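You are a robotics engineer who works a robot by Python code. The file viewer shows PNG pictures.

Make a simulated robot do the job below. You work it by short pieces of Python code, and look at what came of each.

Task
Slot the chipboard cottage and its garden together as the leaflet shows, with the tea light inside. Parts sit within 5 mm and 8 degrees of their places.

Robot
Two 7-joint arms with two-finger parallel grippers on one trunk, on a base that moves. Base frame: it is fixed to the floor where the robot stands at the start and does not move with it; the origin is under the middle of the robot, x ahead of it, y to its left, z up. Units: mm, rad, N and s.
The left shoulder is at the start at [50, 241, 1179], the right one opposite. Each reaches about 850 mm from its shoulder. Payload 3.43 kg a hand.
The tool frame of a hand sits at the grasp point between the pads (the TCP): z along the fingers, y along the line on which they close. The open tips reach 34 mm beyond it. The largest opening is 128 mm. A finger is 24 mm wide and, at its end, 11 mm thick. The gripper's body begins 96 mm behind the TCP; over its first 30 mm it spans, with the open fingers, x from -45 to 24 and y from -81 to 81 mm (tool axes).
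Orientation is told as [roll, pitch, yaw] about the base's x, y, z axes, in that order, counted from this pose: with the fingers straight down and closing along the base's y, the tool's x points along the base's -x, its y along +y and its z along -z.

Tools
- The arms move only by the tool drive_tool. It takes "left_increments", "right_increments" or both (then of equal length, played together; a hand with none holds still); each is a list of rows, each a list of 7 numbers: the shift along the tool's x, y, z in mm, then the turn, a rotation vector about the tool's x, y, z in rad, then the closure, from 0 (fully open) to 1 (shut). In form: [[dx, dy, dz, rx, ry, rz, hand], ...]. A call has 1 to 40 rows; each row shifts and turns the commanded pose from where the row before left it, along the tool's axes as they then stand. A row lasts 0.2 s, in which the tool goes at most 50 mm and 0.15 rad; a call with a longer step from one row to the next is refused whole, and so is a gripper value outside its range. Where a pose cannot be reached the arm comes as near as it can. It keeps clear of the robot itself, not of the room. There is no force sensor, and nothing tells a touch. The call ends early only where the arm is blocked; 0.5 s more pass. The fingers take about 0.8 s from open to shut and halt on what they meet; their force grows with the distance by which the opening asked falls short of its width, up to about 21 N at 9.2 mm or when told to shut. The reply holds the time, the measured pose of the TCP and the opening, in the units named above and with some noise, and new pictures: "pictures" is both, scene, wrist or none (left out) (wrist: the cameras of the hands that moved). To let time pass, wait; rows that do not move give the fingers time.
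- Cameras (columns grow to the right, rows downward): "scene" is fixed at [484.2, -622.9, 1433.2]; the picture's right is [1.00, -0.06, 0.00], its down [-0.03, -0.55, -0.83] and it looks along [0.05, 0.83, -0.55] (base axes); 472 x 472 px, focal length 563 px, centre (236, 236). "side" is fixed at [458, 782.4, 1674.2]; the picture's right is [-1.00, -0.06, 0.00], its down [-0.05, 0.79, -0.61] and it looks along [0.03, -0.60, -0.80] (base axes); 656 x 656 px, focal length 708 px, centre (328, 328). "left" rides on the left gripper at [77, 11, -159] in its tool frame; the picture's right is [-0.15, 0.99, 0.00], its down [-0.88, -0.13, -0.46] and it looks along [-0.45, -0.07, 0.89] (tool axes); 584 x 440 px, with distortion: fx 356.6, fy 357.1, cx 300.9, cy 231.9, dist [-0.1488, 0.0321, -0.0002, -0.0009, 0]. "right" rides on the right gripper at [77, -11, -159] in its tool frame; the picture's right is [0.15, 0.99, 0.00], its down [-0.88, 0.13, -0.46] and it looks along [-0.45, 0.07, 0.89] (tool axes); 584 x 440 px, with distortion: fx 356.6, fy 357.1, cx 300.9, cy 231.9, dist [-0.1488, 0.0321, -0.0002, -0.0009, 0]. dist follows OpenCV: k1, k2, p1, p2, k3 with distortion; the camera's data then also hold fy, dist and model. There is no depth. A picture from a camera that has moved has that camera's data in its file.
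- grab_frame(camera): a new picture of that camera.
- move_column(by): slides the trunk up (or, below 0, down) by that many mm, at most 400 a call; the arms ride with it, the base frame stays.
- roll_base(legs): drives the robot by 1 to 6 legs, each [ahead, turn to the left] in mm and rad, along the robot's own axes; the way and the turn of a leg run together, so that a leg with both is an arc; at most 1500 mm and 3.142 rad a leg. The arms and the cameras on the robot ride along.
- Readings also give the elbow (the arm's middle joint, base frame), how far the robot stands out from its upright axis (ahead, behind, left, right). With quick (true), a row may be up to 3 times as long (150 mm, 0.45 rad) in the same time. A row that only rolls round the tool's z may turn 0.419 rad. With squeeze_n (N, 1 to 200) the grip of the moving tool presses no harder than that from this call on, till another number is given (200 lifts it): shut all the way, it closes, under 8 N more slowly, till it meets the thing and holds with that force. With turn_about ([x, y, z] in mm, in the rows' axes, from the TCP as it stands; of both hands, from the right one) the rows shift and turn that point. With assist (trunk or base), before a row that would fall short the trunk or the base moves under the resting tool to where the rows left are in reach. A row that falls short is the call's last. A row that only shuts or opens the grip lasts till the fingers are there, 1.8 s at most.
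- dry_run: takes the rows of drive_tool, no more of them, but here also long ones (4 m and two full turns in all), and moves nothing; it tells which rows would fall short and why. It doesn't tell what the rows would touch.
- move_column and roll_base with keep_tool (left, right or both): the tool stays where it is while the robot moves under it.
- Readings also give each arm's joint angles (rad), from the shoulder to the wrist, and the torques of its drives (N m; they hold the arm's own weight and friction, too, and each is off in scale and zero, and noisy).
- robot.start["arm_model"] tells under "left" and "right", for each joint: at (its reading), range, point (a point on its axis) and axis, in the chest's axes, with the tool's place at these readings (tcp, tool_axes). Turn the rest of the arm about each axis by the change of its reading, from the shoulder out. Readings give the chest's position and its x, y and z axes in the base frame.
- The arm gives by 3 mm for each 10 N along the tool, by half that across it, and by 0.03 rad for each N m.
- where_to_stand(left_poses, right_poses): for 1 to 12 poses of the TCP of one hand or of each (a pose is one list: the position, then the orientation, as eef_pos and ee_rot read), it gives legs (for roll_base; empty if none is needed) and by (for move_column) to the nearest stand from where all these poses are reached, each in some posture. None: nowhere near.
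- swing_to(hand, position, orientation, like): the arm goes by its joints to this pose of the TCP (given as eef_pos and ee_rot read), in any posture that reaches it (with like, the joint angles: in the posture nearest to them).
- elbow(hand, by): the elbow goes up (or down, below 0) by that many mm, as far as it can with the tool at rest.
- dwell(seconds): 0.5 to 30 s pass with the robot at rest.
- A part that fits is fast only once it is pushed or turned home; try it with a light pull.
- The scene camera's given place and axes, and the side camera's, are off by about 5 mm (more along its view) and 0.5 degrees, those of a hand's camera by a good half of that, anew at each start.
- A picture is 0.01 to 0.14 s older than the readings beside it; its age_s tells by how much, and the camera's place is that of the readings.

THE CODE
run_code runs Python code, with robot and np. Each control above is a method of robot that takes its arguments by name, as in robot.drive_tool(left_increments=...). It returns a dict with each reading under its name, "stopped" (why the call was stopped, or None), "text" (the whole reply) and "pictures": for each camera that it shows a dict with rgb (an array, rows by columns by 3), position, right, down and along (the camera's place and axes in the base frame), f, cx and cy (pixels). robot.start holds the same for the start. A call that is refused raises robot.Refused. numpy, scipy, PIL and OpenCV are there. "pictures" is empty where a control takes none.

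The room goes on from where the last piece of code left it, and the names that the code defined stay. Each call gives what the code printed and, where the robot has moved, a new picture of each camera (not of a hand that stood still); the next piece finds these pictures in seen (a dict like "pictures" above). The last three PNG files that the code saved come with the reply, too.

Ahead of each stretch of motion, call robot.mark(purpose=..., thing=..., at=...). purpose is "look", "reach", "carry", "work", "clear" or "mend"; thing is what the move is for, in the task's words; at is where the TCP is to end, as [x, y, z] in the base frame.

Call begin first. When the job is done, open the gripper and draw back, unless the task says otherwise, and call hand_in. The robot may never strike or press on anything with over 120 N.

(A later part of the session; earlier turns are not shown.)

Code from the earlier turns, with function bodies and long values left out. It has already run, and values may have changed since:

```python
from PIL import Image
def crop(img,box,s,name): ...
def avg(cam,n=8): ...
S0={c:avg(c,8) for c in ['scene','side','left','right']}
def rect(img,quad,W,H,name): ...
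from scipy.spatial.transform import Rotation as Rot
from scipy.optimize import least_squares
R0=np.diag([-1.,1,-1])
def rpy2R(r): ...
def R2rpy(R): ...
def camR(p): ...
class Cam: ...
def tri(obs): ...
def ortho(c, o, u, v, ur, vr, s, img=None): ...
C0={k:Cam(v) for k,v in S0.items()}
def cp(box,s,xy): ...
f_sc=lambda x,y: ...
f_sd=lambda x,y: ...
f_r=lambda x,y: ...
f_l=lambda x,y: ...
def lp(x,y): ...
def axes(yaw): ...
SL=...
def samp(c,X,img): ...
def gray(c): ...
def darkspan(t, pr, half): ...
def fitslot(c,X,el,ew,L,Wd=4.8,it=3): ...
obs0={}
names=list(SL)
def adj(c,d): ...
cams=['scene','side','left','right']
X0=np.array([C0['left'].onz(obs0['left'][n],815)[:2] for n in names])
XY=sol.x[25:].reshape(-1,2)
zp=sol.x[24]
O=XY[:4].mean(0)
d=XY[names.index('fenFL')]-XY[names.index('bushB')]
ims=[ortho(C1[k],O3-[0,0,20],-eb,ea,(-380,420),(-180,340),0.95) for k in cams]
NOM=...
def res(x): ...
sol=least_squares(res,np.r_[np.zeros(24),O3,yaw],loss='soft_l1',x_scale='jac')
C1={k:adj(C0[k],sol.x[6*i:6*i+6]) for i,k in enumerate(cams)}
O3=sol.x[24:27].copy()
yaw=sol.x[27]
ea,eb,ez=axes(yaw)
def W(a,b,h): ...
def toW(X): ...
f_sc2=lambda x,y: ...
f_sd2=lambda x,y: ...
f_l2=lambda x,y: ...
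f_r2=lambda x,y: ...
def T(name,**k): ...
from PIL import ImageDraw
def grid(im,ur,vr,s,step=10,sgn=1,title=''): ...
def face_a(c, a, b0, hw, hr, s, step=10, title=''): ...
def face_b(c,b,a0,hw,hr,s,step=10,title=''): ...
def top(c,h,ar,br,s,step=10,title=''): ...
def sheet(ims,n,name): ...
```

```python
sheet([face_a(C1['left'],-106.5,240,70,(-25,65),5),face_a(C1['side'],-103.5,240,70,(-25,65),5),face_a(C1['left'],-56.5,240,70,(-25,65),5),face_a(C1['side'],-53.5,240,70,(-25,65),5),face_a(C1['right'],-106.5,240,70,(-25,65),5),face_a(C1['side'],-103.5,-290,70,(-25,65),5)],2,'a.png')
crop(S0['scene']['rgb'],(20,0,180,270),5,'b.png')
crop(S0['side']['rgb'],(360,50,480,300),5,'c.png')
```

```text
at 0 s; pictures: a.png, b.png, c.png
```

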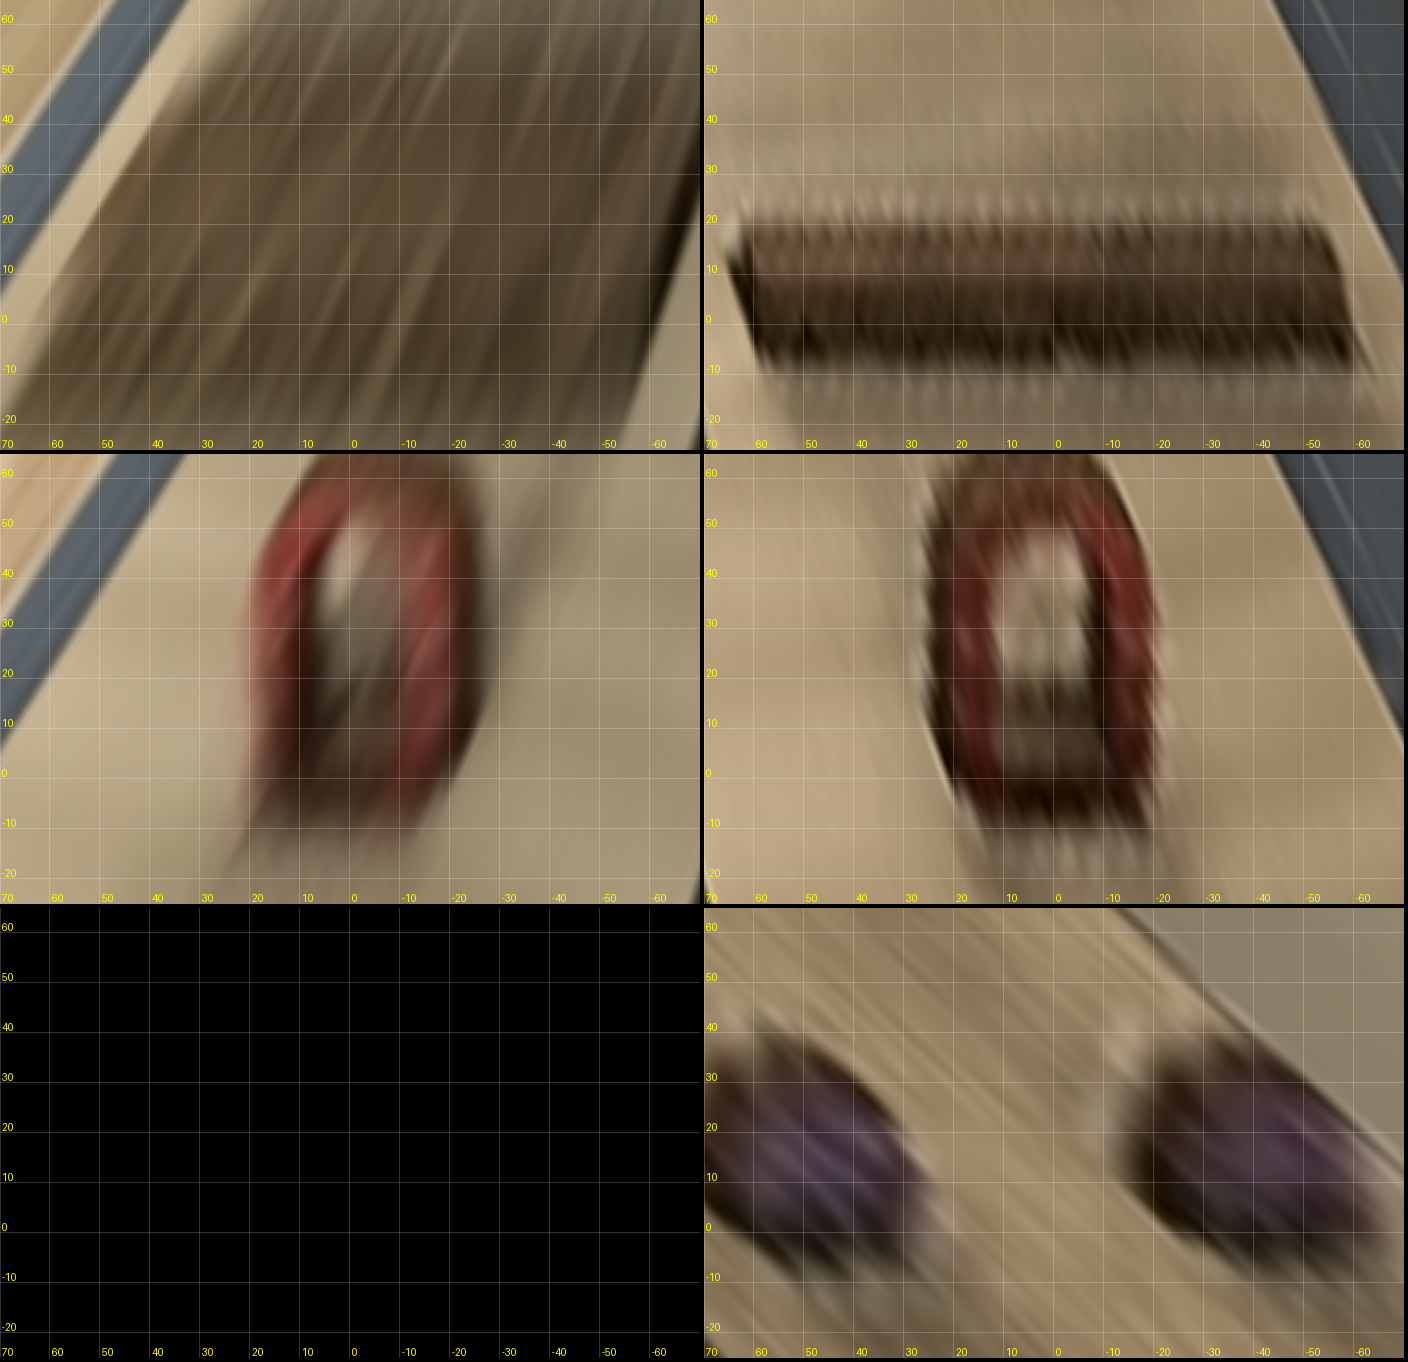

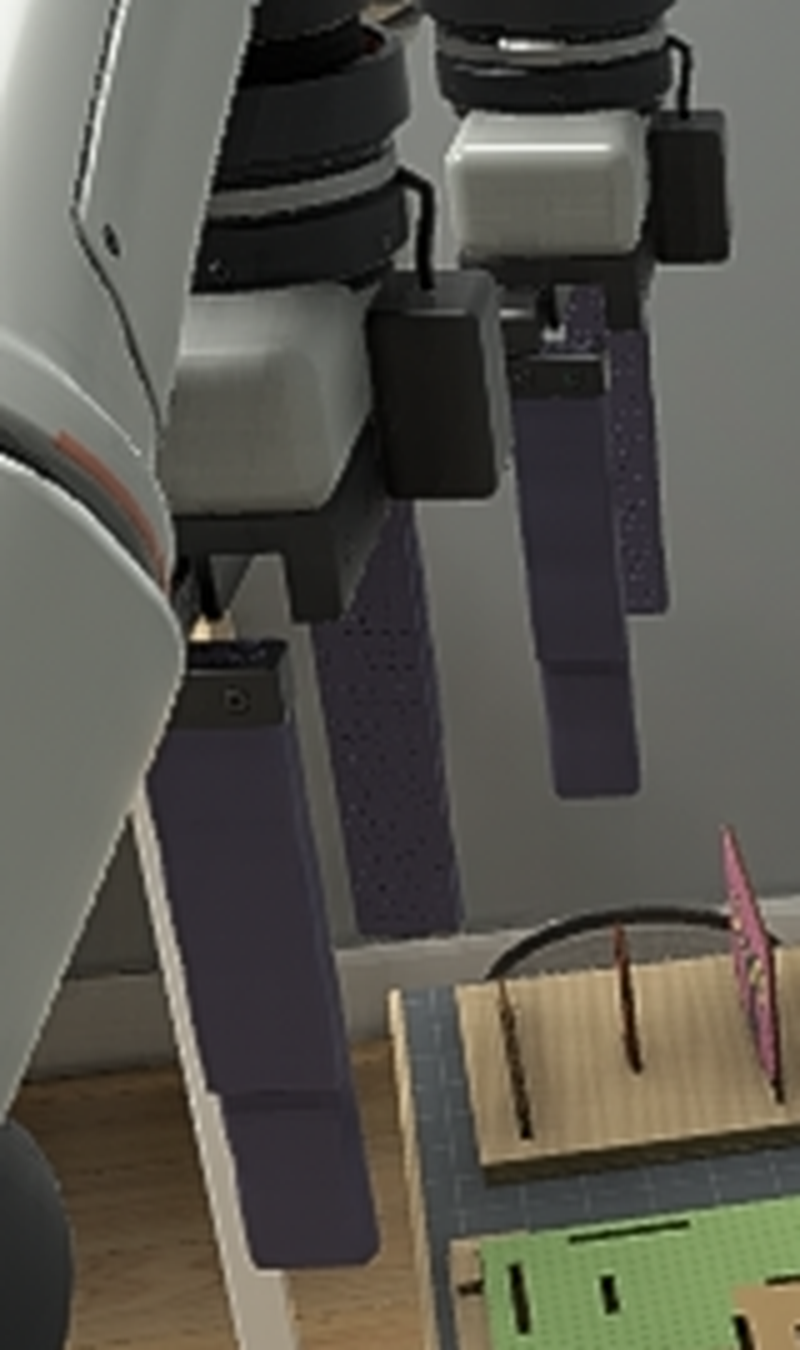

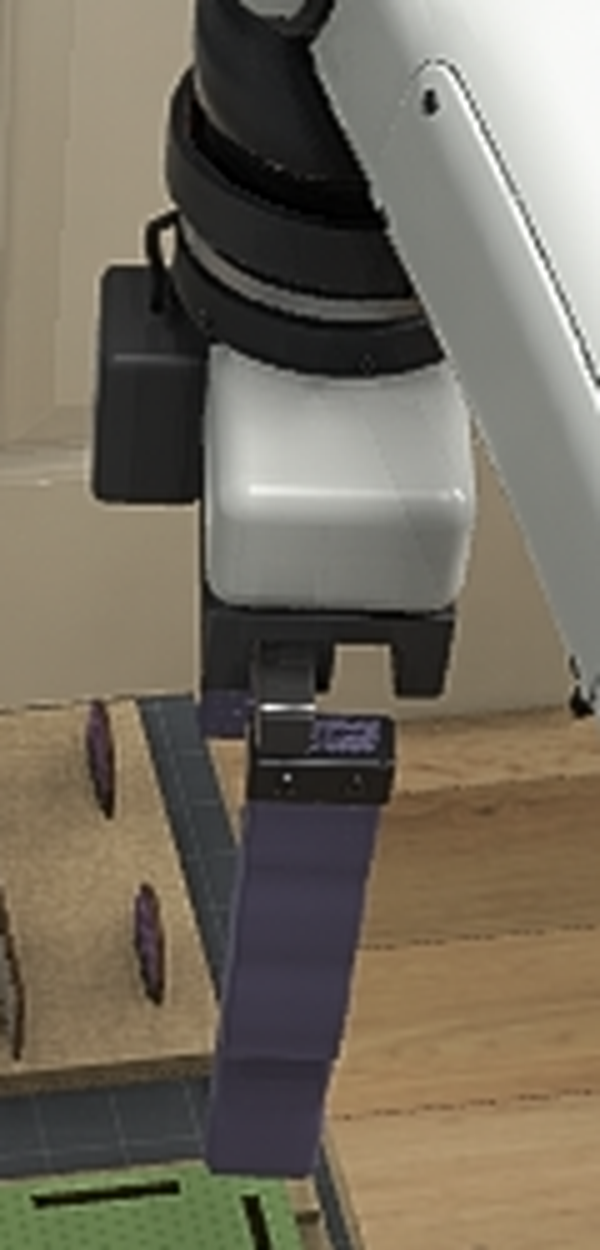

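```python
def tool(r,h): return np.array(r[h+'_eef_pos'],float),rpy2R(r[h+'_ee_rot'])
ims=[]
for h in ['left','right']:
    p,R=tool(robot.start,h)
    ims.append(grid(ortho(C1[h],p+12*R[:,0],R[:,1],-R[:,2],(-100,100),(-45,115),3.7),(-100,100),(-45,115),3.7,title=h))
p,R=tool(robot.start,'left')
for c,y in [('scene',-70),('side',70)]:
    ims.append(grid(ortho(C1[c],p+y*R[:,1],R[:,0],-R[:,2],(-100,100),(-45,115),3.7),(-100,100),(-45,115),3.7,title=c))
sheet(ims,2,'a.png')
for h in ['left','right']:
    p,R=tool(robot.start,h); print(h,R.T@(C1[h].pos-p))
```

```text
left [  79.64   10.38 -162.9 ]
right [  76.36   -9.92 -155.48]
at 0 s; pictures: a.png
```

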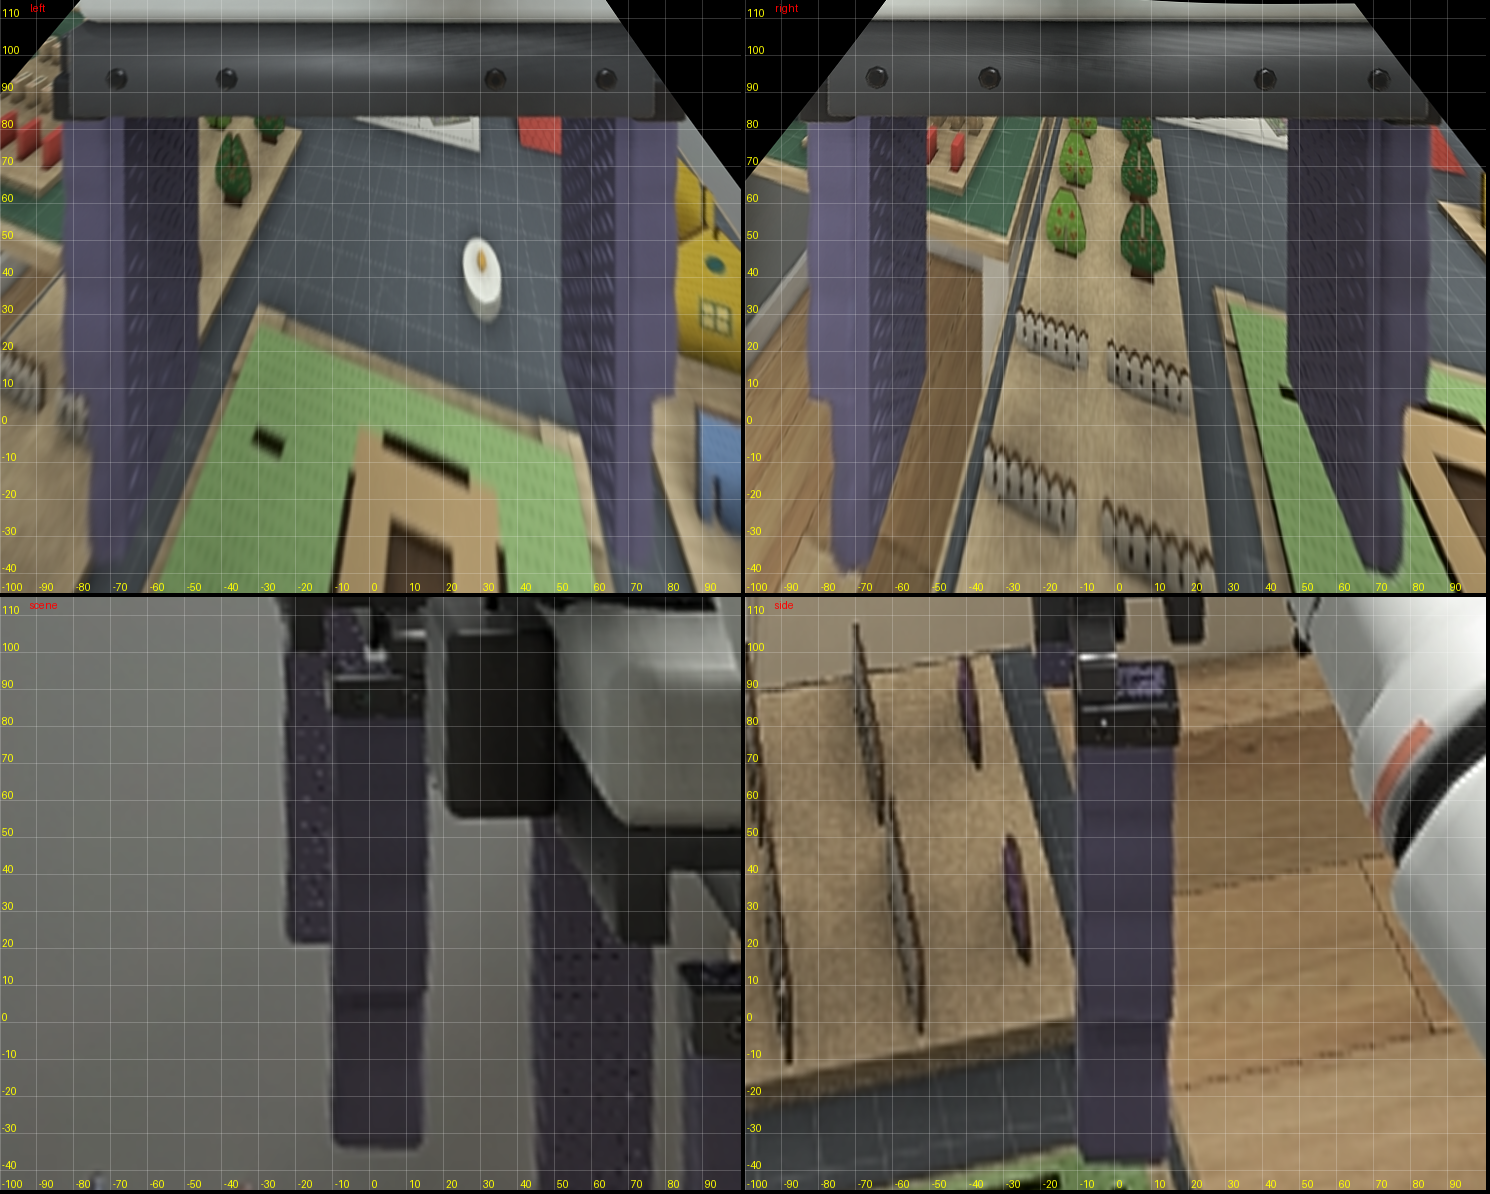

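```python
print('leg foot',C1['scene'].onz([81,305],0),toW(C1['scene'].onz([81,305],0)))
print('wheel L',C1['side'].onz([559,556],85),C1['side'].onz([511,550],85),'wheel R',C1['side'].onz([496,400],85))
print('table corner L',toW(C1['side'].onz([518,600],800)),'R',toW(C1['right'].onz([215,113],800)))
print('legs in right cam',toW(C1['right'].onz([274,87],0)),toW(C1['right'].onz([468,87],0)))
print('wheel in right cam',C1['right'].onz([415,16],85),C1['left'].onz([135,10],85))
def Ry(psi): return Rot.from_euler('z',yaw+np.radians(psi)).as_matrix()@R0
def pose(a,b,h,psi): return [float(x) for x in W(a,b,h)]+[float(x) for x in R2rpy(Ry(psi))]
LP=[pose(125,48,25,0),pose(180,240,100,90),pose(0,-50,100,0),pose(0,0,200,90),pose(-105,240,33,90),pose(306,184,90,0),pose(306,184,200,0),pose(0,0,240,0),pose(-118,0,70,90)]
RP=[pose(180,-335,80,-90),pose(180,-335,130,-90),pose(180,-245,80,-90),pose(-105,-335,40,-90),pose(-85,57,80,-90),pose(-85,57,150,0),pose(-73,97,45,0),pose(-118,63,45,-90),pose(-118,-127,45,-90)]
print(robot.where_to_stand(left_poses=LP,right_poses=RP)['text'])
print(robot.where_to_stand(left_poses=LP)['text'])
print(robot.where_to_stand(right_poses=RP)['text'])
crop(S0['side']['rgb'],(440,0,656,656),2,'a.png')
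```

```text
leg foot [ -10.92 1104.23    0.  ] [-291.14  963.92 -816.24]
wheel L [-34.73 202.85  85.  ] [ 72.16 194.85  85.  ] wheel R [  71.13 -202.     85.  ]
table corner L [-152.19  341.9   -16.24] R [-155.09 -391.92  -16.24]
legs in right cam [-123.78 -371.94 -816.24] [-109.08  317.5  -816.24]
wheel in right cam [112.95 233.4   85.  ] [  93.26 -276.36   85.  ]
legs: None
by: None
legs: None
by: None
legs: [[0.0, 1.107], [167.7, 0.0], [0.0, -0.845]]
by: 0.0
at 0 s; pictures: scene, side, a.png
```

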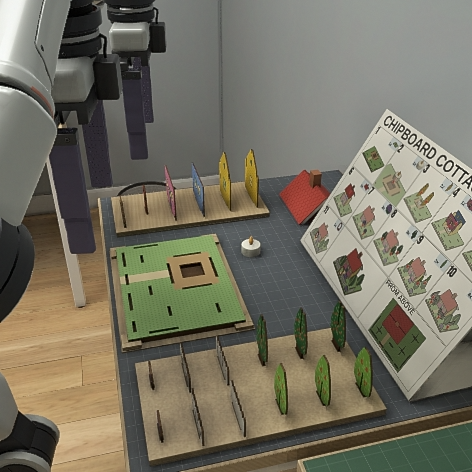

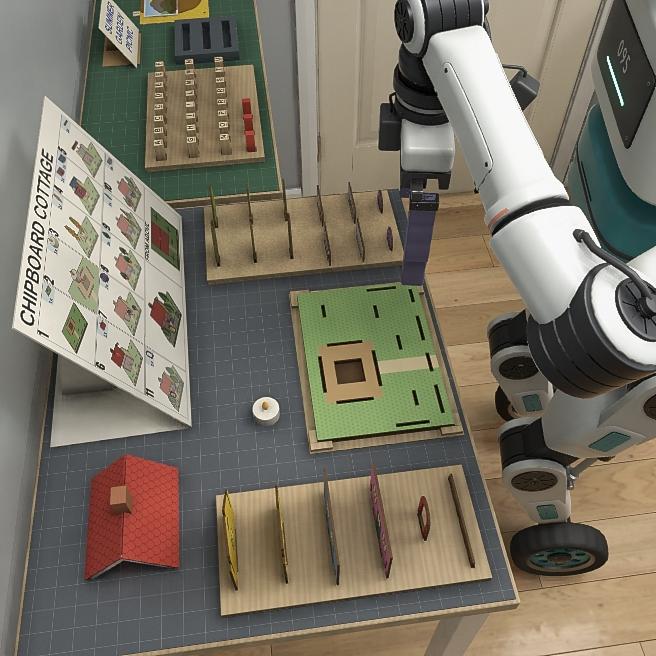

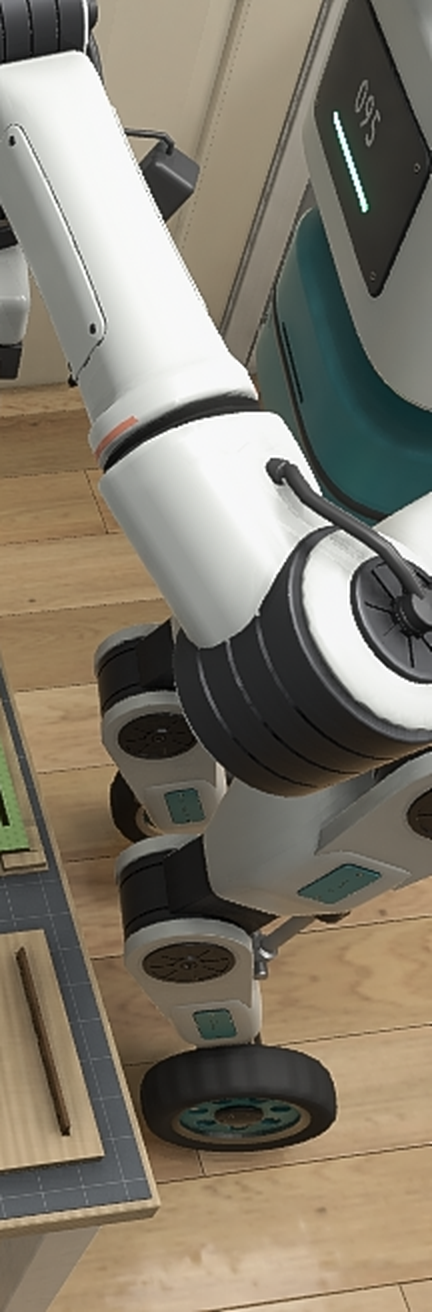

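```python
AM=robot.start['arm_model']
def rodr(ax,t):
    K=np.array([[0,-ax[2],ax[1]],[ax[2],0,-ax[0]],[-ax[1],ax[0],0]]); return np.eye(3)+np.sin(t)*K+(1-np.cos(t))*K@K
AMn={h:dict(at=np.array(m['at']),rng=np.array(m['range']),pt=np.array(m['point']),ax=np.array(m['axis'])/np.linalg.norm(m['axis'],axis=1)[:,None],tcp=np.array(m['tcp']),TA=np.array(m['tool_axes']).T) for h,m in AM.items()}
def fk(h,q,jac=False):
    m=AMn[h]; R=np.eye(3); t=np.zeros(3); P=[];A=[]
    for i in range(7):
        P.append(R@m['pt'][i]+t); A.append(R@m['ax'][i])
        Ri=rodr(m['ax'][i],q[i]-m['at'][i]); t=t+R@(m['pt'][i]-Ri@m['pt'][i]); R=R@Ri
    p=R@m['tcp']+t; Rt=R@m['TA']
    if jac:
        P=np.array(P);A=np.array(A); return p,Rt,np.vstack([np.cross(A,p-P).T,A.T]),P
    return p,Rt
def ik(h,p,R,q0,n=80):
    m=AMn[h]; q=np.array(q0,float); mid=m['rng'].mean(1); hw=(m['rng'][:,1]-m['rng'][:,0])/2
    for it in range(n):
        pp,RR,J,_=fk(h,q,True); e=np.r_[(p-pp)/300,Rot.from_matrix(R@RR.T).as_rotvec()]; J=J.copy(); J[:3]/=300
        Ji=J.T@np.linalg.inv(J@J.T+1e-3*np.eye(6)); u=(q-mid)/hw
        dq=Ji@e+(np.eye(7)-Ji@J)@(-0.4*u**7)*(it<n-15)
        dq*=min(1,0.3/np.abs(dq).max()); q=np.clip(q+dq,m['rng'][:,0],m['rng'][:,1])
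    pp,RR=fk(h,q); return q,np.linalg.norm(p-pp),np.linalg.norm(Rot.from_matrix(R@RR.T).as_rotvec())
def test(bx,by,th,zc,L,verbose=True):
    Rb=Rot.from_euler('z',th).as_matrix(); out=[]
    for h,nm,(a,b,hh,psi) in L:
        p=Rb.T@(W(a,b,hh)-[bx,by,zc]); R=Rb.T@Ry(psi)
        q0=AMn[h]['at'].copy(); q0[6]+=np.radians(psi)*(1 if h=='left' else -1); q0[6]=np.clip(q0[6],-2.9,2.9)
        q,e,er=ik(h,p,R,q0); out.append((q,e,er))
        d=np.linalg.norm(p-236*R[:,2]-AMn[h]['pt'][1])
        if verbose: print(h[0],nm.ljust(8),q,round(e,1),round(er,3),'wrist dist',round(d),'elbow',Rb@fk(h,q,True)[3][3]+[bx,by,zc])
    return out
L=[('left','tea',(125,48,25,0)),('left','gab',(180,240,100,90)),('left','gabR',(0,-50,100,0)),('left','wall',(0,0,190,90)),('left','beam',(-105,240,33,90)),('left','roof',(306,184,90,0)),('left','roof90',(306,184,90,90)),('left','roofup',(306,184,150,0)),('left','roofon',(0,0,240,0)),('left','arch',(-118,0,70,90)),
('right','cross3',(180,-335,80,-90)),('right','tree3',(180,-245,80,-90)),('right','bush',(-105,-335,40,-90)),('right','tree1',(-85,57,80,-90)),('right','cross1',(-85,57,160,0)),('right','fenL',(-73,97,45,0)),('right','fenFL',(-118,63,45,-90)),('right','bushB',(-118,-127,45,-90))]
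for h in ['left']:
    m=AMn[h]; print(np.linalg.norm(m['pt'][3]-m['pt'][1]),np.linalg.norm(m['pt'][5]-m['pt'][3]),[round(np.linalg.norm(fk(h,np.r_[m['at'][:3],t,m['at'][4:]],True)[3][5]-m['pt'][1])) for t in (0.035,.2,.4,.6,.8,1)])
test(130,0,0,1179,L);print()
test(130,80,0.1,1179,L);
for z in (300,400,500,600): print(z,C1['side'].onz([497,440],z),C1['side'].onz([488,335],z))
```

```text
310.5837890167483 300.64374265898164 [611, 611, 606, 595, 577, 555]
l tea      [ 1.37  0.99 -1.65  1.83 -1.74  1.37 -2.1 ] 0.0 0.0 wrist dist 405 elbow [ 361.83  490.16 1141.34]
l gab      [ 1.52  1.27 -1.59  1.5  -1.58  1.5  -1.15] 0.0 0.0 wrist dist 474 elbow [ 291.81  530.89 1172.84]
l gabR     [ 1.64  0.82 -1.75  2.26 -1.61  1.44 -1.52] 0.0 0.0 wrist dist 297 elbow [ 405.1   454.82 1191.7 ]
l wall     [ 1.96  1.01 -1.75  2.31 -1.32  1.55 -0.11] 0.0 0.0 wrist dist 285 elbow [ 349.22  493.17 1244.89]
l beam     [ 0.79  2.06 -1.47  2.45 -1.84  0.93 -0.88] 0.0 0.0 wrist dist 245 elbow [  90.61  524.54 1269.5 ]
l roof     [ 1.52  0.74 -1.61  0.75 -1.54  1.49 -2.94] 0.0 0.0 wrist dist 582 elbow [ 422.62  434.64 1165.64]
l roof90   [ 1.53  0.74 -1.64  0.75 -1.52  1.48 -1.37] 0.0 0.0 wrist dist 582 elbow [ 422.77  434.58 1167.59]
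l roofup   [ 1.65  0.74 -1.66  0.76 -1.5   1.59 -2.94] 0.0 0.0 wrist dist 581 elbow [ 421.73  435.46 1196.16]
l roofon   [ 2.13  0.99 -1.76  2.25 -1.16  1.6  -1.71] 0.0 0.0 wrist dist 300 elbow [ 340.76  489.18 1274.53]
l arch     [ 1.43  1.01 -1.77  2.51 -1.89  1.5   0.32] 60.0 0.182 wrist dist 177 elbow [ 358.04  493.97 1149.5 ]
r cross3   [ 1.56  0.24 -1.71  1.1  -1.52  1.43 -0.9 ] 0.0 0.0 wrist dist 541 elbow [ 485.88 -295.06 1171.82]
r tree3    [ 1.55  0.02 -1.7   0.97 -1.52  1.45 -0.81] 0.0 0.0 wrist dist 558 elbow [ 490.16 -226.23 1168.54]
r bush     [ 1.43  0.73 -1.79  2.35 -1.86  1.43 -0.11] 0.0 0.0 wrist dist 272 elbow [ 421.14 -433.31 1141.12]
r tree1    [ 1.41 -0.4  -1.63  1.25 -1.71  1.56  0.1 ] 104.4 0.196 wrist dist 528 elbow [ 453.78 -101.6  1133.03]
r cross1   [ 1.8  -0.4  -1.6   1.26 -1.34  1.48 -1.49] 97.7 0.195 wrist dist 527 elbow [ 450.47 -101.58 1241.53]
r fenL     [ 1.22 -0.4  -1.62  1.06 -1.89  1.59 -1.56] 175.2 0.303 wrist dist 572 elbow [ 440.78 -101.6  1083.82]
r fenFL    [ 1.2  -0.4  -1.64  1.3  -1.9   1.62  0.16] 113.9 0.21 wrist dist 521 elbow [ 438.35 -101.62 1077.37]
r bushB    [ 1.51 -0.06 -1.81  1.99 -1.72  1.38  0.31] 0.0 0.0 wrist dist 366 elbow [ 487.45 -202.45 1156.38]

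l tea      [ 1.44  0.64 -1.72  1.72 -1.71  1.36 -1.95] 0.0 0.0 wrist dist 428 elbow [ 395.3   518.97 1141.42]
l gab      [ 1.59  1.01 -1.68  1.57 -1.56  1.48 -0.93] 0.0 0.0 wrist dist 460 elbow [ 310.31  594.33 1179.64]
l gabR     [ 1.69  0.4  -1.78  2.05 -1.55  1.38 -1.42] 0.0 0.0 wrist dist 350 elbow [ 435.38  456.71 1208.6 ]
l wall     [ 1.96  0.58 -1.75  2.14 -1.28  1.43  0.03] 0.0 0.0 wrist dist 327 elbow [ 390.07  503.31 1277.6 ]
l beam     [ 0.83  1.69 -1.37  2.51 -1.99  1.23 -0.5 ] 29.2 0.074 wrist dist 206 elbow [ 114.27  632.43 1194.06]
l roof     [ 1.53  0.49 -1.64  0.76 -1.53  1.49 -2.78] 0.0 0.0 wrist dist 581 elbow [ 423.9   481.07 1166.68]
l roof90   [ 1.54  0.49 -1.66  0.76 -1.51  1.48 -1.21] 0.0 0.0 wrist dist 581 elbow [ 424.04  480.98 1168.67]
l roofup   [ 1.65  0.49 -1.67  0.77 -1.48  1.57 -2.78] 0.0 0.0 wrist dist 580 elbow [ 423.    481.82 1199.08]
l roofon   [ 2.09  0.58 -1.73  2.09 -1.12  1.48 -1.6 ] 0.0 0.0 wrist dist 340 elbow [ 374.79  500.89 1311.3 ]
l arch     [ 1.59  0.45 -1.85  2.48 -1.77  1.39  0.56] 0.0 0.0 wrist dist 235 elbow [ 429.68  471.21 1179.18]
r cross3   [ 1.56  0.62 -1.7   1.36 -1.55  1.43 -0.92] 0.0 0.0 wrist dist 499 elbow [ 482.74 -291.64 1173.22]
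r tree3    [ 1.57  0.43 -1.72  1.34 -1.54  1.42 -0.75] 0.0 0.0 wrist dist 503 elbow [ 503.84 -235.55 1175.69]
r bush     [ 1.21  1.22 -1.6   2.5  -1.94  1.45 -0.36] 0.0 0.0 wrist dist 230 elbow [ 347.84 -426.57 1134.45]
r tree1    [ 1.56 -0.29 -1.71  1.67 -1.6   1.44  0.3 ] 0.0 0.0 wrist dist 439 elbow [ 483.55  -19.87 1172.17]
r cross1   [ 1.86 -0.28 -1.65  1.68 -1.3   1.39 -1.31] 0.0 0.0 wrist dist 438 elbow [ 472.53  -22.91 1262.08]
r fenL     [ 1.38 -0.4  -1.7   1.45 -1.74  1.5  -1.37] 0.0 0.0 wrist dist 484 elbow [ 461.27    9.6  1122.58]
r fenFL    [ 1.4  -0.32 -1.74  1.7  -1.75  1.48  0.38] 0.0 0.0 wrist dist 433 elbow [ 473.48   -9.79 1126.54]
r bushB    [ 1.53  0.27 -1.87  2.31 -1.81  1.37  0.41] 0.0 0.0 wrist dist 284 elbow [ 512.14 -188.56 1160.67]
300 [129.84  32.51 300.  ] [ 126.22 -251.17  300.  ]
400 [153.52  87.02 400.  ] [ 150.16 -175.99  400.  ]
500 [177.19 141.54 500.  ] [ 174.1  -100.81  500.  ]
600 [200.87 196.05 600.  ] [198.04 -25.63 600.  ]
at 0 s; pictures: none, as the robot has not moved
```

```python
def Rt(psi,tilt=0): return Ry(psi)@Rot.from_euler('y',np.radians(tilt)).as_matrix()
print(Rt(0,15)[:,2]@ea)
def margin(ac,bc,th,zc,L):
    Rb=Rot.from_euler('z',th).as_matrix(); c=W(ac,bc,0); c[2]=zc; out=[]
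    for h,nm,P in L:
        a,b,hh,psi=P[:4]; tl=P[4] if len(P)>4 else 0
        p=Rb.T@(W(a,b,hh)-c); R=Rb.T@Rt(psi,tl)
        q0=AMn[h]['at'].copy(); q0[6]+=np.radians(psi)*(1 if h=='left' else -1); q0[6]=np.clip(q0[6],-2.9,2.9)
        q,e,er=ik(h,p,R,q0,40); rg=AMn[h]['rng'].copy(); rg[3,0]=0.5
        out.append(np.minimum(q-rg[:,0],rg[:,1]-q).min()-e/100-er)
    return np.array(out)
L=[('left','beam',(-105,240,33,90)),('left','roof',(306,184,90,0,-20)),('left','arch',(-118,0,60,90)),('left','gab',(180,240,100,90)),
('right','cross3',(180,-335,80,-90)),('right','bush',(-105,-335,40,-90)),('right','fenL',(-73,97,45,0)),('right','fenFL',(-118,63,45,-90)),('right','bushB',(-118,-127,45,-90))]
best=[]
for th in (0.12,0.19,0.26,0.33):
  for ac in (-430,-405,-380):
    for bc in (-100,-70,-40,-10):
      for zc in (1179,1225):
        m=margin(ac,bc,th,zc,L); best.append((m.min(),th,ac,bc,zc,m))
best.sort(key=lambda x:-x[0])
for b in best[:14]: print(b)
```

```text
-0.25881904510252074
(np.float64(0.17361730752653368), 0.19, -405, -40, 1225, array([0.23, 0.17, 0.38, 0.59, 0.57, 0.22, 0.2 , 0.29, 0.3 ]))
(np.float64(0.16401442445910988), 0.12, -405, -10, 1225, array([0.16, 0.34, 0.4 , 0.59, 0.41, 0.3 , 0.22, 0.31, 0.31]))
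(np.float64(0.1544904972380045), 0.19, -405, -40, 1179, array([0.16, 0.24, 0.34, 0.53, 0.54, 0.15, 0.2 , 0.29, 0.24]))
(np.float64(0.15315945854291688), 0.19, -405, -10, 1225, array([0.22, 0.15, 0.46, 0.59, 0.54, 0.25, 0.29, 0.38, 0.25]))
(np.float64(0.1455822002804692), 0.19, -405, -10, 1179, array([0.15, 0.22, 0.41, 0.53, 0.53, 0.18, 0.3 , 0.38, 0.19]))
(np.float64(0.1424981512906617), 0.19, -380, -40, 1225, array([0.15, 0.42, 0.32, 0.59, 0.6 , 0.14, 0.19, 0.27, 0.23]))
(np.float64(0.13776109081898197), 0.19, -380, -10, 1225, array([0.14, 0.41, 0.39, 0.59, 0.6 , 0.17, 0.29, 0.36, 0.18]))
(np.float64(0.1260177587882116), 0.26, -380, -10, 1225, array([0.19, 0.24, 0.45, 0.59, 0.6 , 0.13, 0.36, 0.42, 0.13]))
(np.float64(0.12598727053376899), 0.12, -430, -10, 1179, array([0.17, 0.13, 0.42, 0.52, 0.23, 0.32, 0.22, 0.32, 0.33]))
(np.float64(0.12518383711031358), 0.12, -405, -40, 1225, array([0.18, 0.35, 0.33, 0.59, 0.44, 0.27, 0.13, 0.22, 0.36]))
(np.float64(0.12257295439396337), 0.12, -430, -40, 1179, array([0.19, 0.14, 0.35, 0.52, 0.27, 0.3 , 0.12, 0.23, 0.38]))
(np.float64(0.10492620544596523), 0.19, -405, -70, 1179, array([0.18, 0.24, 0.27, 0.52, 0.54, 0.14, 0.1 , 0.2 , 0.31]))
(np.float64(0.10171844468344446), 0.19, -405, -70, 1225, array([0.25, 0.18, 0.32, 0.57, 0.58, 0.21, 0.1 , 0.2 , 0.37]))
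(np.float64(0.10159834000034157), 0.12, -405, -40, 1179, array([0.1 , 0.39, 0.28, 0.53, 0.49, 0.21, 0.13, 0.22, 0.3 ]))
at 0 s; pictures: none, as the robot has not moved
```

```python
def pose(a,b,h,psi,tl=0): return [float(x) for x in W(a,b,h)]+[float(x) for x in R2rpy(Rt(psi,tl))]
LP=[pose(125,48,25,0),pose(180,240,100,90),pose(0,-50,100,0),pose(0,0,200,90),pose(-105,240,33,90),pose(306,184,90,0,-20),pose(306,184,160,0,-20),pose(0,0,240,0,-20),pose(-118,0,60,90)]
print(robot.where_to_stand(left_poses=LP,right_poses=RP)['text'])
print(robot.where_to_stand(left_poses=LP)['text'])
print(W(-400,-35,0))
L2=[('left',str(i),P) for i,P in enumerate([(125,48,25,0),(180,240,100,90),(0,-50,100,0),(0,0,200,90),(-105,240,33,90),(306,184,90,0,-20),(306,184,160,0,-20),(0,0,240,0,-20),(0,0,170,0,-20),(-118,0,60,90)])]
print(margin(-400,-35,0.19,1179,L2))
```

```text
legs: None
by: None
legs: [[0.0, 0.785], [106.1, 0.0], [0.0, -0.785]]
by: 0.0
[ 69.55 102.62 816.24]
[0.64 0.53 0.58 0.55 0.14 0.29 0.31 0.47 0.42 0.33]
at 0 s; pictures: scene, side
```

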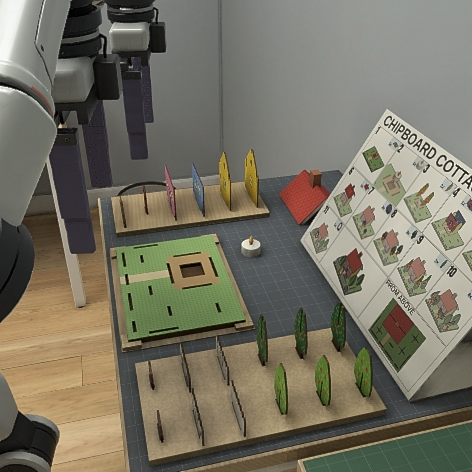

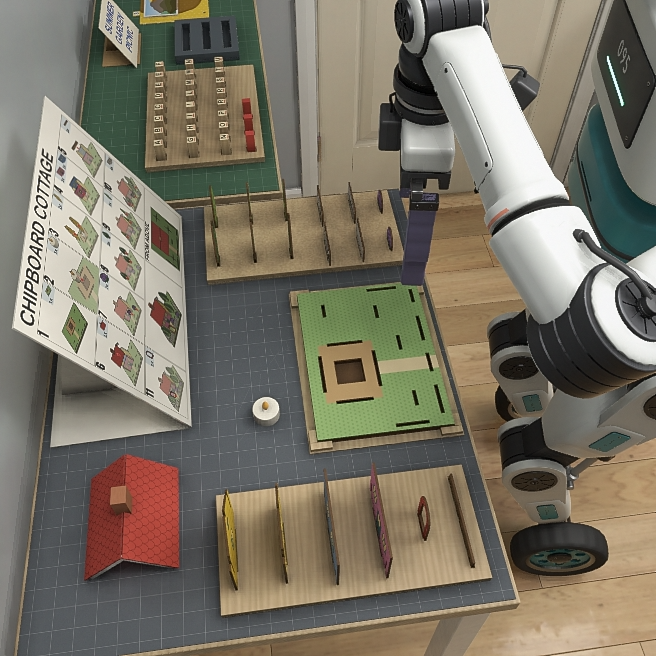

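```python
def virt(P,ac,bc,th):
    c=W(ac,bc,0); c[2]=0; Rb=Rot.from_euler('z',th).as_matrix()
    a,b,hh,psi=P[:4]; tl=P[4] if len(P)>4 else 0
    return [float(x) for x in Rb.T@(W(a,b,hh)-c)]+[float(x) for x in R2rpy(Rb.T@Rt(psi,tl))]
Lall=L2+[('right','',P) for P in [(180,-335,80,-90),(180,-245,80,-90),(-105,-335,40,-90),(-105,-245,40,-90),(-85,57,80,-90),(-85,57,170,0),(-73,97,45,0),(-118,63,45,-90),(-118,-127,45,-90),(-81,-41,45,-90),(-73,-147,45,0)]]
for h,n,P in Lall:
    r=robot.where_to_stand(**{h+'_poses':[virt(P,-400,-35,0.19)]}); print(h,P,r['legs'],r['by'])
```

```text
left (125, 48, 25, 0) [[75.0, 0.0]] 0.0
left (180, 240, 100, 90) [[75.0, 0.0]] 0.0
left (0, -50, 100, 0) [[0.0, -1.571], [75.0, 0.0], [0.0, 1.571]] 0.0
left (0, 0, 200, 90) [] 0.0
left (-105, 240, 33, 90) [] 0.0
left (306, 184, 90, 0, -20) [[0.0, 0.464], [167.7, 0.0], [0.0, -0.464]] 0.0
left (306, 184, 160, 0, -20) [[0.0, 0.464], [167.7, 0.0], [0.0, -0.464]] 0.0
left (0, 0, 240, 0, -20) [] 0.0
left (0, 0, 170, 0, -20) [] 0.0
left (-118, 0, 60, 90) [] 0.0
right (180, -335, 80, -90) [[75.0, 0.0]] 0.0
right (180, -245, 80, -90) [[75.0, 0.0]] 0.0
right (-105, -335, 40, -90) [] 0.0
right (-105, -245, 40, -90) [] 0.0
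right (-85, 57, 80, -90) [] 0.0
right (-85, 57, 170, 0) [] 0.0
right (-73, 97, 45, 0) [] 0.0
right (-118, 63, 45, -90) [] 0.0
right (-118, -127, 45, -90) [] 0.0
right (-81, -41, 45, -90) [] 0.0
right (-73, -147, 45, 0) [] 0.0
at 0 s; pictures: scene, side
```

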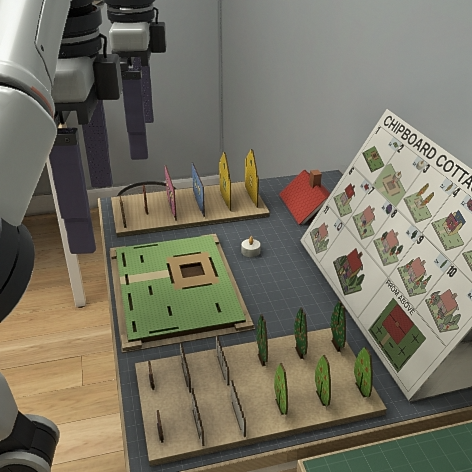

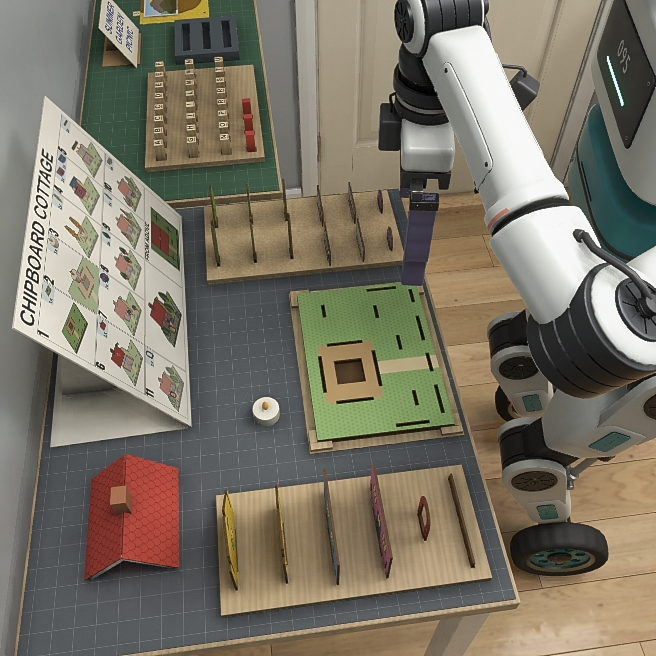

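```python
def dry_virtual(h,Ps,st):
    p,R=tool(robot.start,h); rows=[]
    for P in Ps:
        v=virt(P,*st); p2=np.array(v[:3]); R2=rpy2R(v[3:])
        rows.append([float(x) for x in np.r_[R.T@(p2-p),Rot.from_matrix(R.T@R2).as_rotvec(),0]]); p,R=p2,R2
    return robot.dry_run(**{h+'_increments':rows})['text']
st=(-400,-35,0.19)
for h,n,P in Lall:
    print(h,P,dry_virtual(h,[P],st))
```

```text
left (125, 48, 25, 0) every row is in reach
left (180, 240, 100, 90) every row is in reach
left (0, -50, 100, 0) left hand would fall short: row 1 (row 1: the arm would meet the other arm; short by 66.0 mm and 0.0 rad; the last pose is in reach with the trunk moved by -250.0 mm; with assist the robot looks for a place from which the rows are in reach)
left (0, 0, 200, 90) every row is in reach
left (-105, 240, 33, 90) every row is in reach
left (306, 184, 90, 0, -20) every row is in reach
left (306, 184, 160, 0, -20) every row is in reach
left (0, 0, 240, 0, -20) every row is in reach
left (0, 0, 170, 0, -20) every row is in reach
left (-118, 0, 60, 90) every row is in reach
right (180, -335, 80, -90) every row is in reach
right (180, -245, 80, -90) every row is in reach
right (-105, -335, 40, -90) every row is in reach
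right (-105, -245, 40, -90) every row is in reach
right (-85, 57, 80, -90) every row is in reach
right (-85, 57, 170, 0) every row is in reach
right (-73, 97, 45, 0) every row is in reach
right (-118, 63, 45, -90) every row is in reach
right (-118, -127, 45, -90) every row is in reach
right (-81, -41, 45, -90) every row is in reach
right (-73, -147, 45, 0) every row is in reach
at 0 s; pictures: scene, side
```

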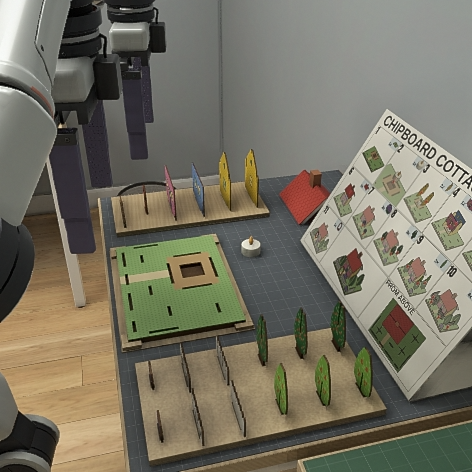

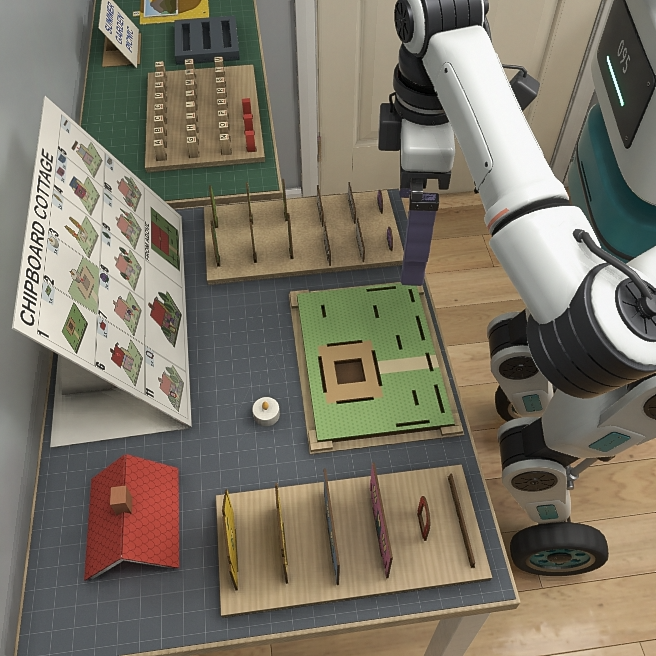

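```python
LOG=[]   # (reading, tag)
tgt=W(-400,-35,0)
ang=np.arctan2(tgt[1],tgt[0]); dist=np.hypot(tgt[0],tgt[1])
Rb=Rot.from_euler('z',0.19).as_matrix()
robot.mark(purpose='reach',thing='tea light',at=[float(x) for x in Rb@np.array(robot.start['left_eef_pos'])+[tgt[0],tgt[1],0]])
r=robot.roll_base(legs=[[0,float(ang)],[float(dist),0],[0,float(0.19-ang)]])
print(r['text']); last=r
```

```text
t: 6.0
left_eef_pos: [428.6, 363.4, 1114.1]
left_ee_rot: [-0.001, 0.0, 0.171]
left_opening: 127.9
left_joint angles: [1.829, 0.799, -1.318, 1.902, -1.241, 1.915, -1.955]
left_joint torques: [11.26, -0.67, 5.04, -1.47, -0.01, 0.02, 0.07]
left_elbow: [265.2, 591.1, 1241.9]
right_eef_pos: [445.2, 81.5, 1146.4]
right_ee_rot: [-0.001, 0.0, 0.171]
right_opening: 127.9
right_joint angles: [1.784, 0.415, -1.138, 1.819, -1.223, 2.011, -1.616]
right_joint torques: [11.74, 0.13, 5.73, -2.33, 0.01, 0.07, 0.05]
right_elbow: [458.6, -184.5, 1247.3]
trunk travel left (down, up): [-350.0, 51.0]
robot x, y, heading: [72.3, 101.1, 0.171]
stands out: [439.0, 280.0, 515.0, 415.0]
chest position: [73.2, 102.4, 1178.5]
chest axes: [[0.9856, 0.1691, 0.0], [-0.1691, 0.9856, 0.0002], [0.0, -0.0002, 1.0]]
at 6 s; pictures: scene, right, left, side
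```

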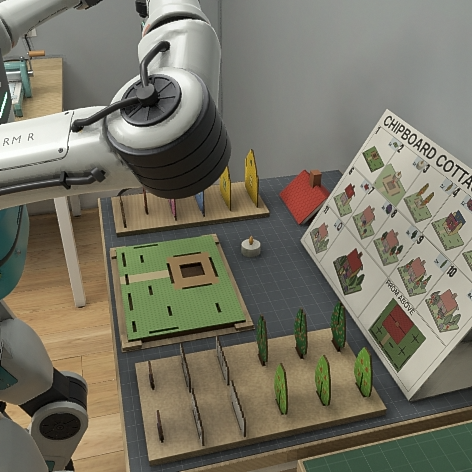

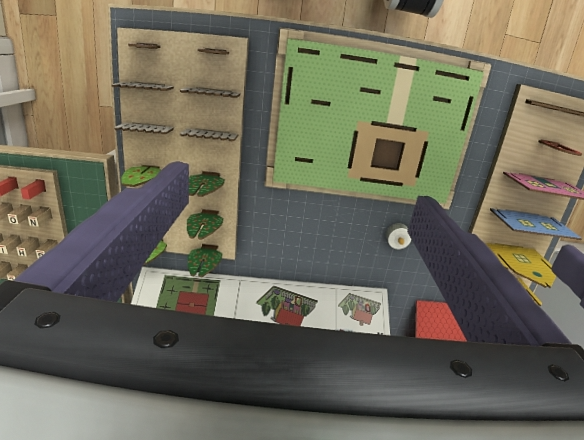

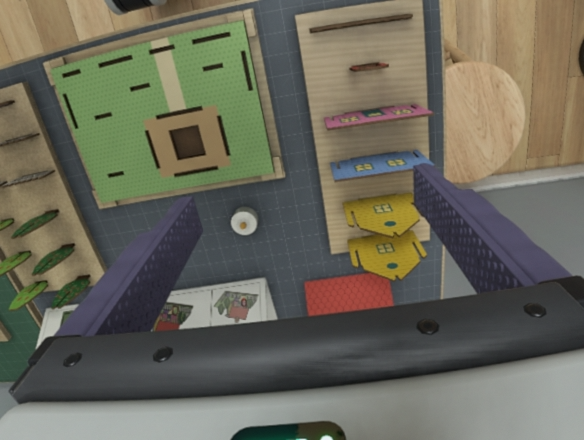

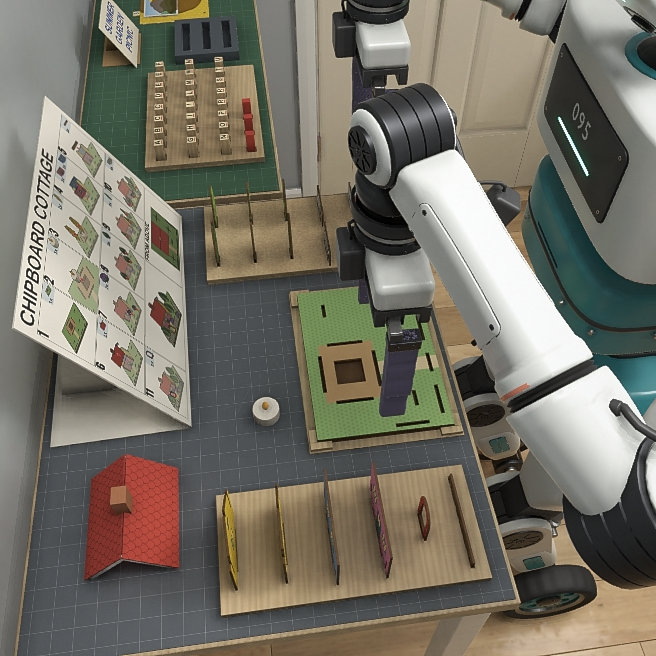

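```python
def chest(r): return np.array(r['chest position']),np.array(r['chest axes']).T
def fkb(r,h):
    c,Rc=chest(r); p,R=fk(h,r[h+'_joint angles']); return c+Rc@p,Rc@R
def info(r,h,pic):
    c=Cam(pic); p,R=tool(r,h); pf,Rf=fkb(r,h)
    print(h,'cam in tool',R.T@(c.pos-p),'rot',Rot.from_matrix(R.T@c.R).as_rotvec()*1000,'| fk-read',pf-p,Rot.from_matrix(Rf@R.T).as_rotvec()*1000, '| cam in fk',Rf.T@(c.pos-pf))
for h in ['left','right']:
    info(robot.start,h,S0[h]); info(last,h,seen[h])
sheet([face_a(Cam(seen['left']),118.5,240,70,(-15,125),5),face_a(Cam(seen['left']),178.5,240,70,(-15,125),5)],2,'a.png')
crop(seen['left']['rgb'],(290,0,450,320),4,'b.png')
```

```text
left cam in tool [  78.85   12.02 -160.43] rot [-350.19 -406.24 1682.14] | fk-read [ 0.22 -0.03  0.27] [ 0.31 -1.11  0.98] | cam in fk [  78.87   12.18 -160.25]
left cam in tool [  79.66   12.78 -160.31] rot [-349.79 -405.37 1682.5 ] | fk-read [-0.09  0.17 -0.36] [ 0.25 -0.2   1.24] | cam in fk [  79.55   12.74 -160.69]
right cam in tool [  78.73  -11.11 -157.31] rot [-387.56 -336.96 1393.69] | fk-read [-0.13 -0.72 -0.37] [-4.4   1.24  1.42] | cam in fk [  78.82  -10.97 -157.54]
right cam in tool [  78.54  -10.14 -158.59] rot [-389.83 -335.06 1396.58] | fk-read [ 0.03  1.22 -0.5 ] [-0.41  1.17 -0.66] | cam in fk [  78.97  -11.42 -158.99]
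at 6 s; pictures: a.png, b.png
```

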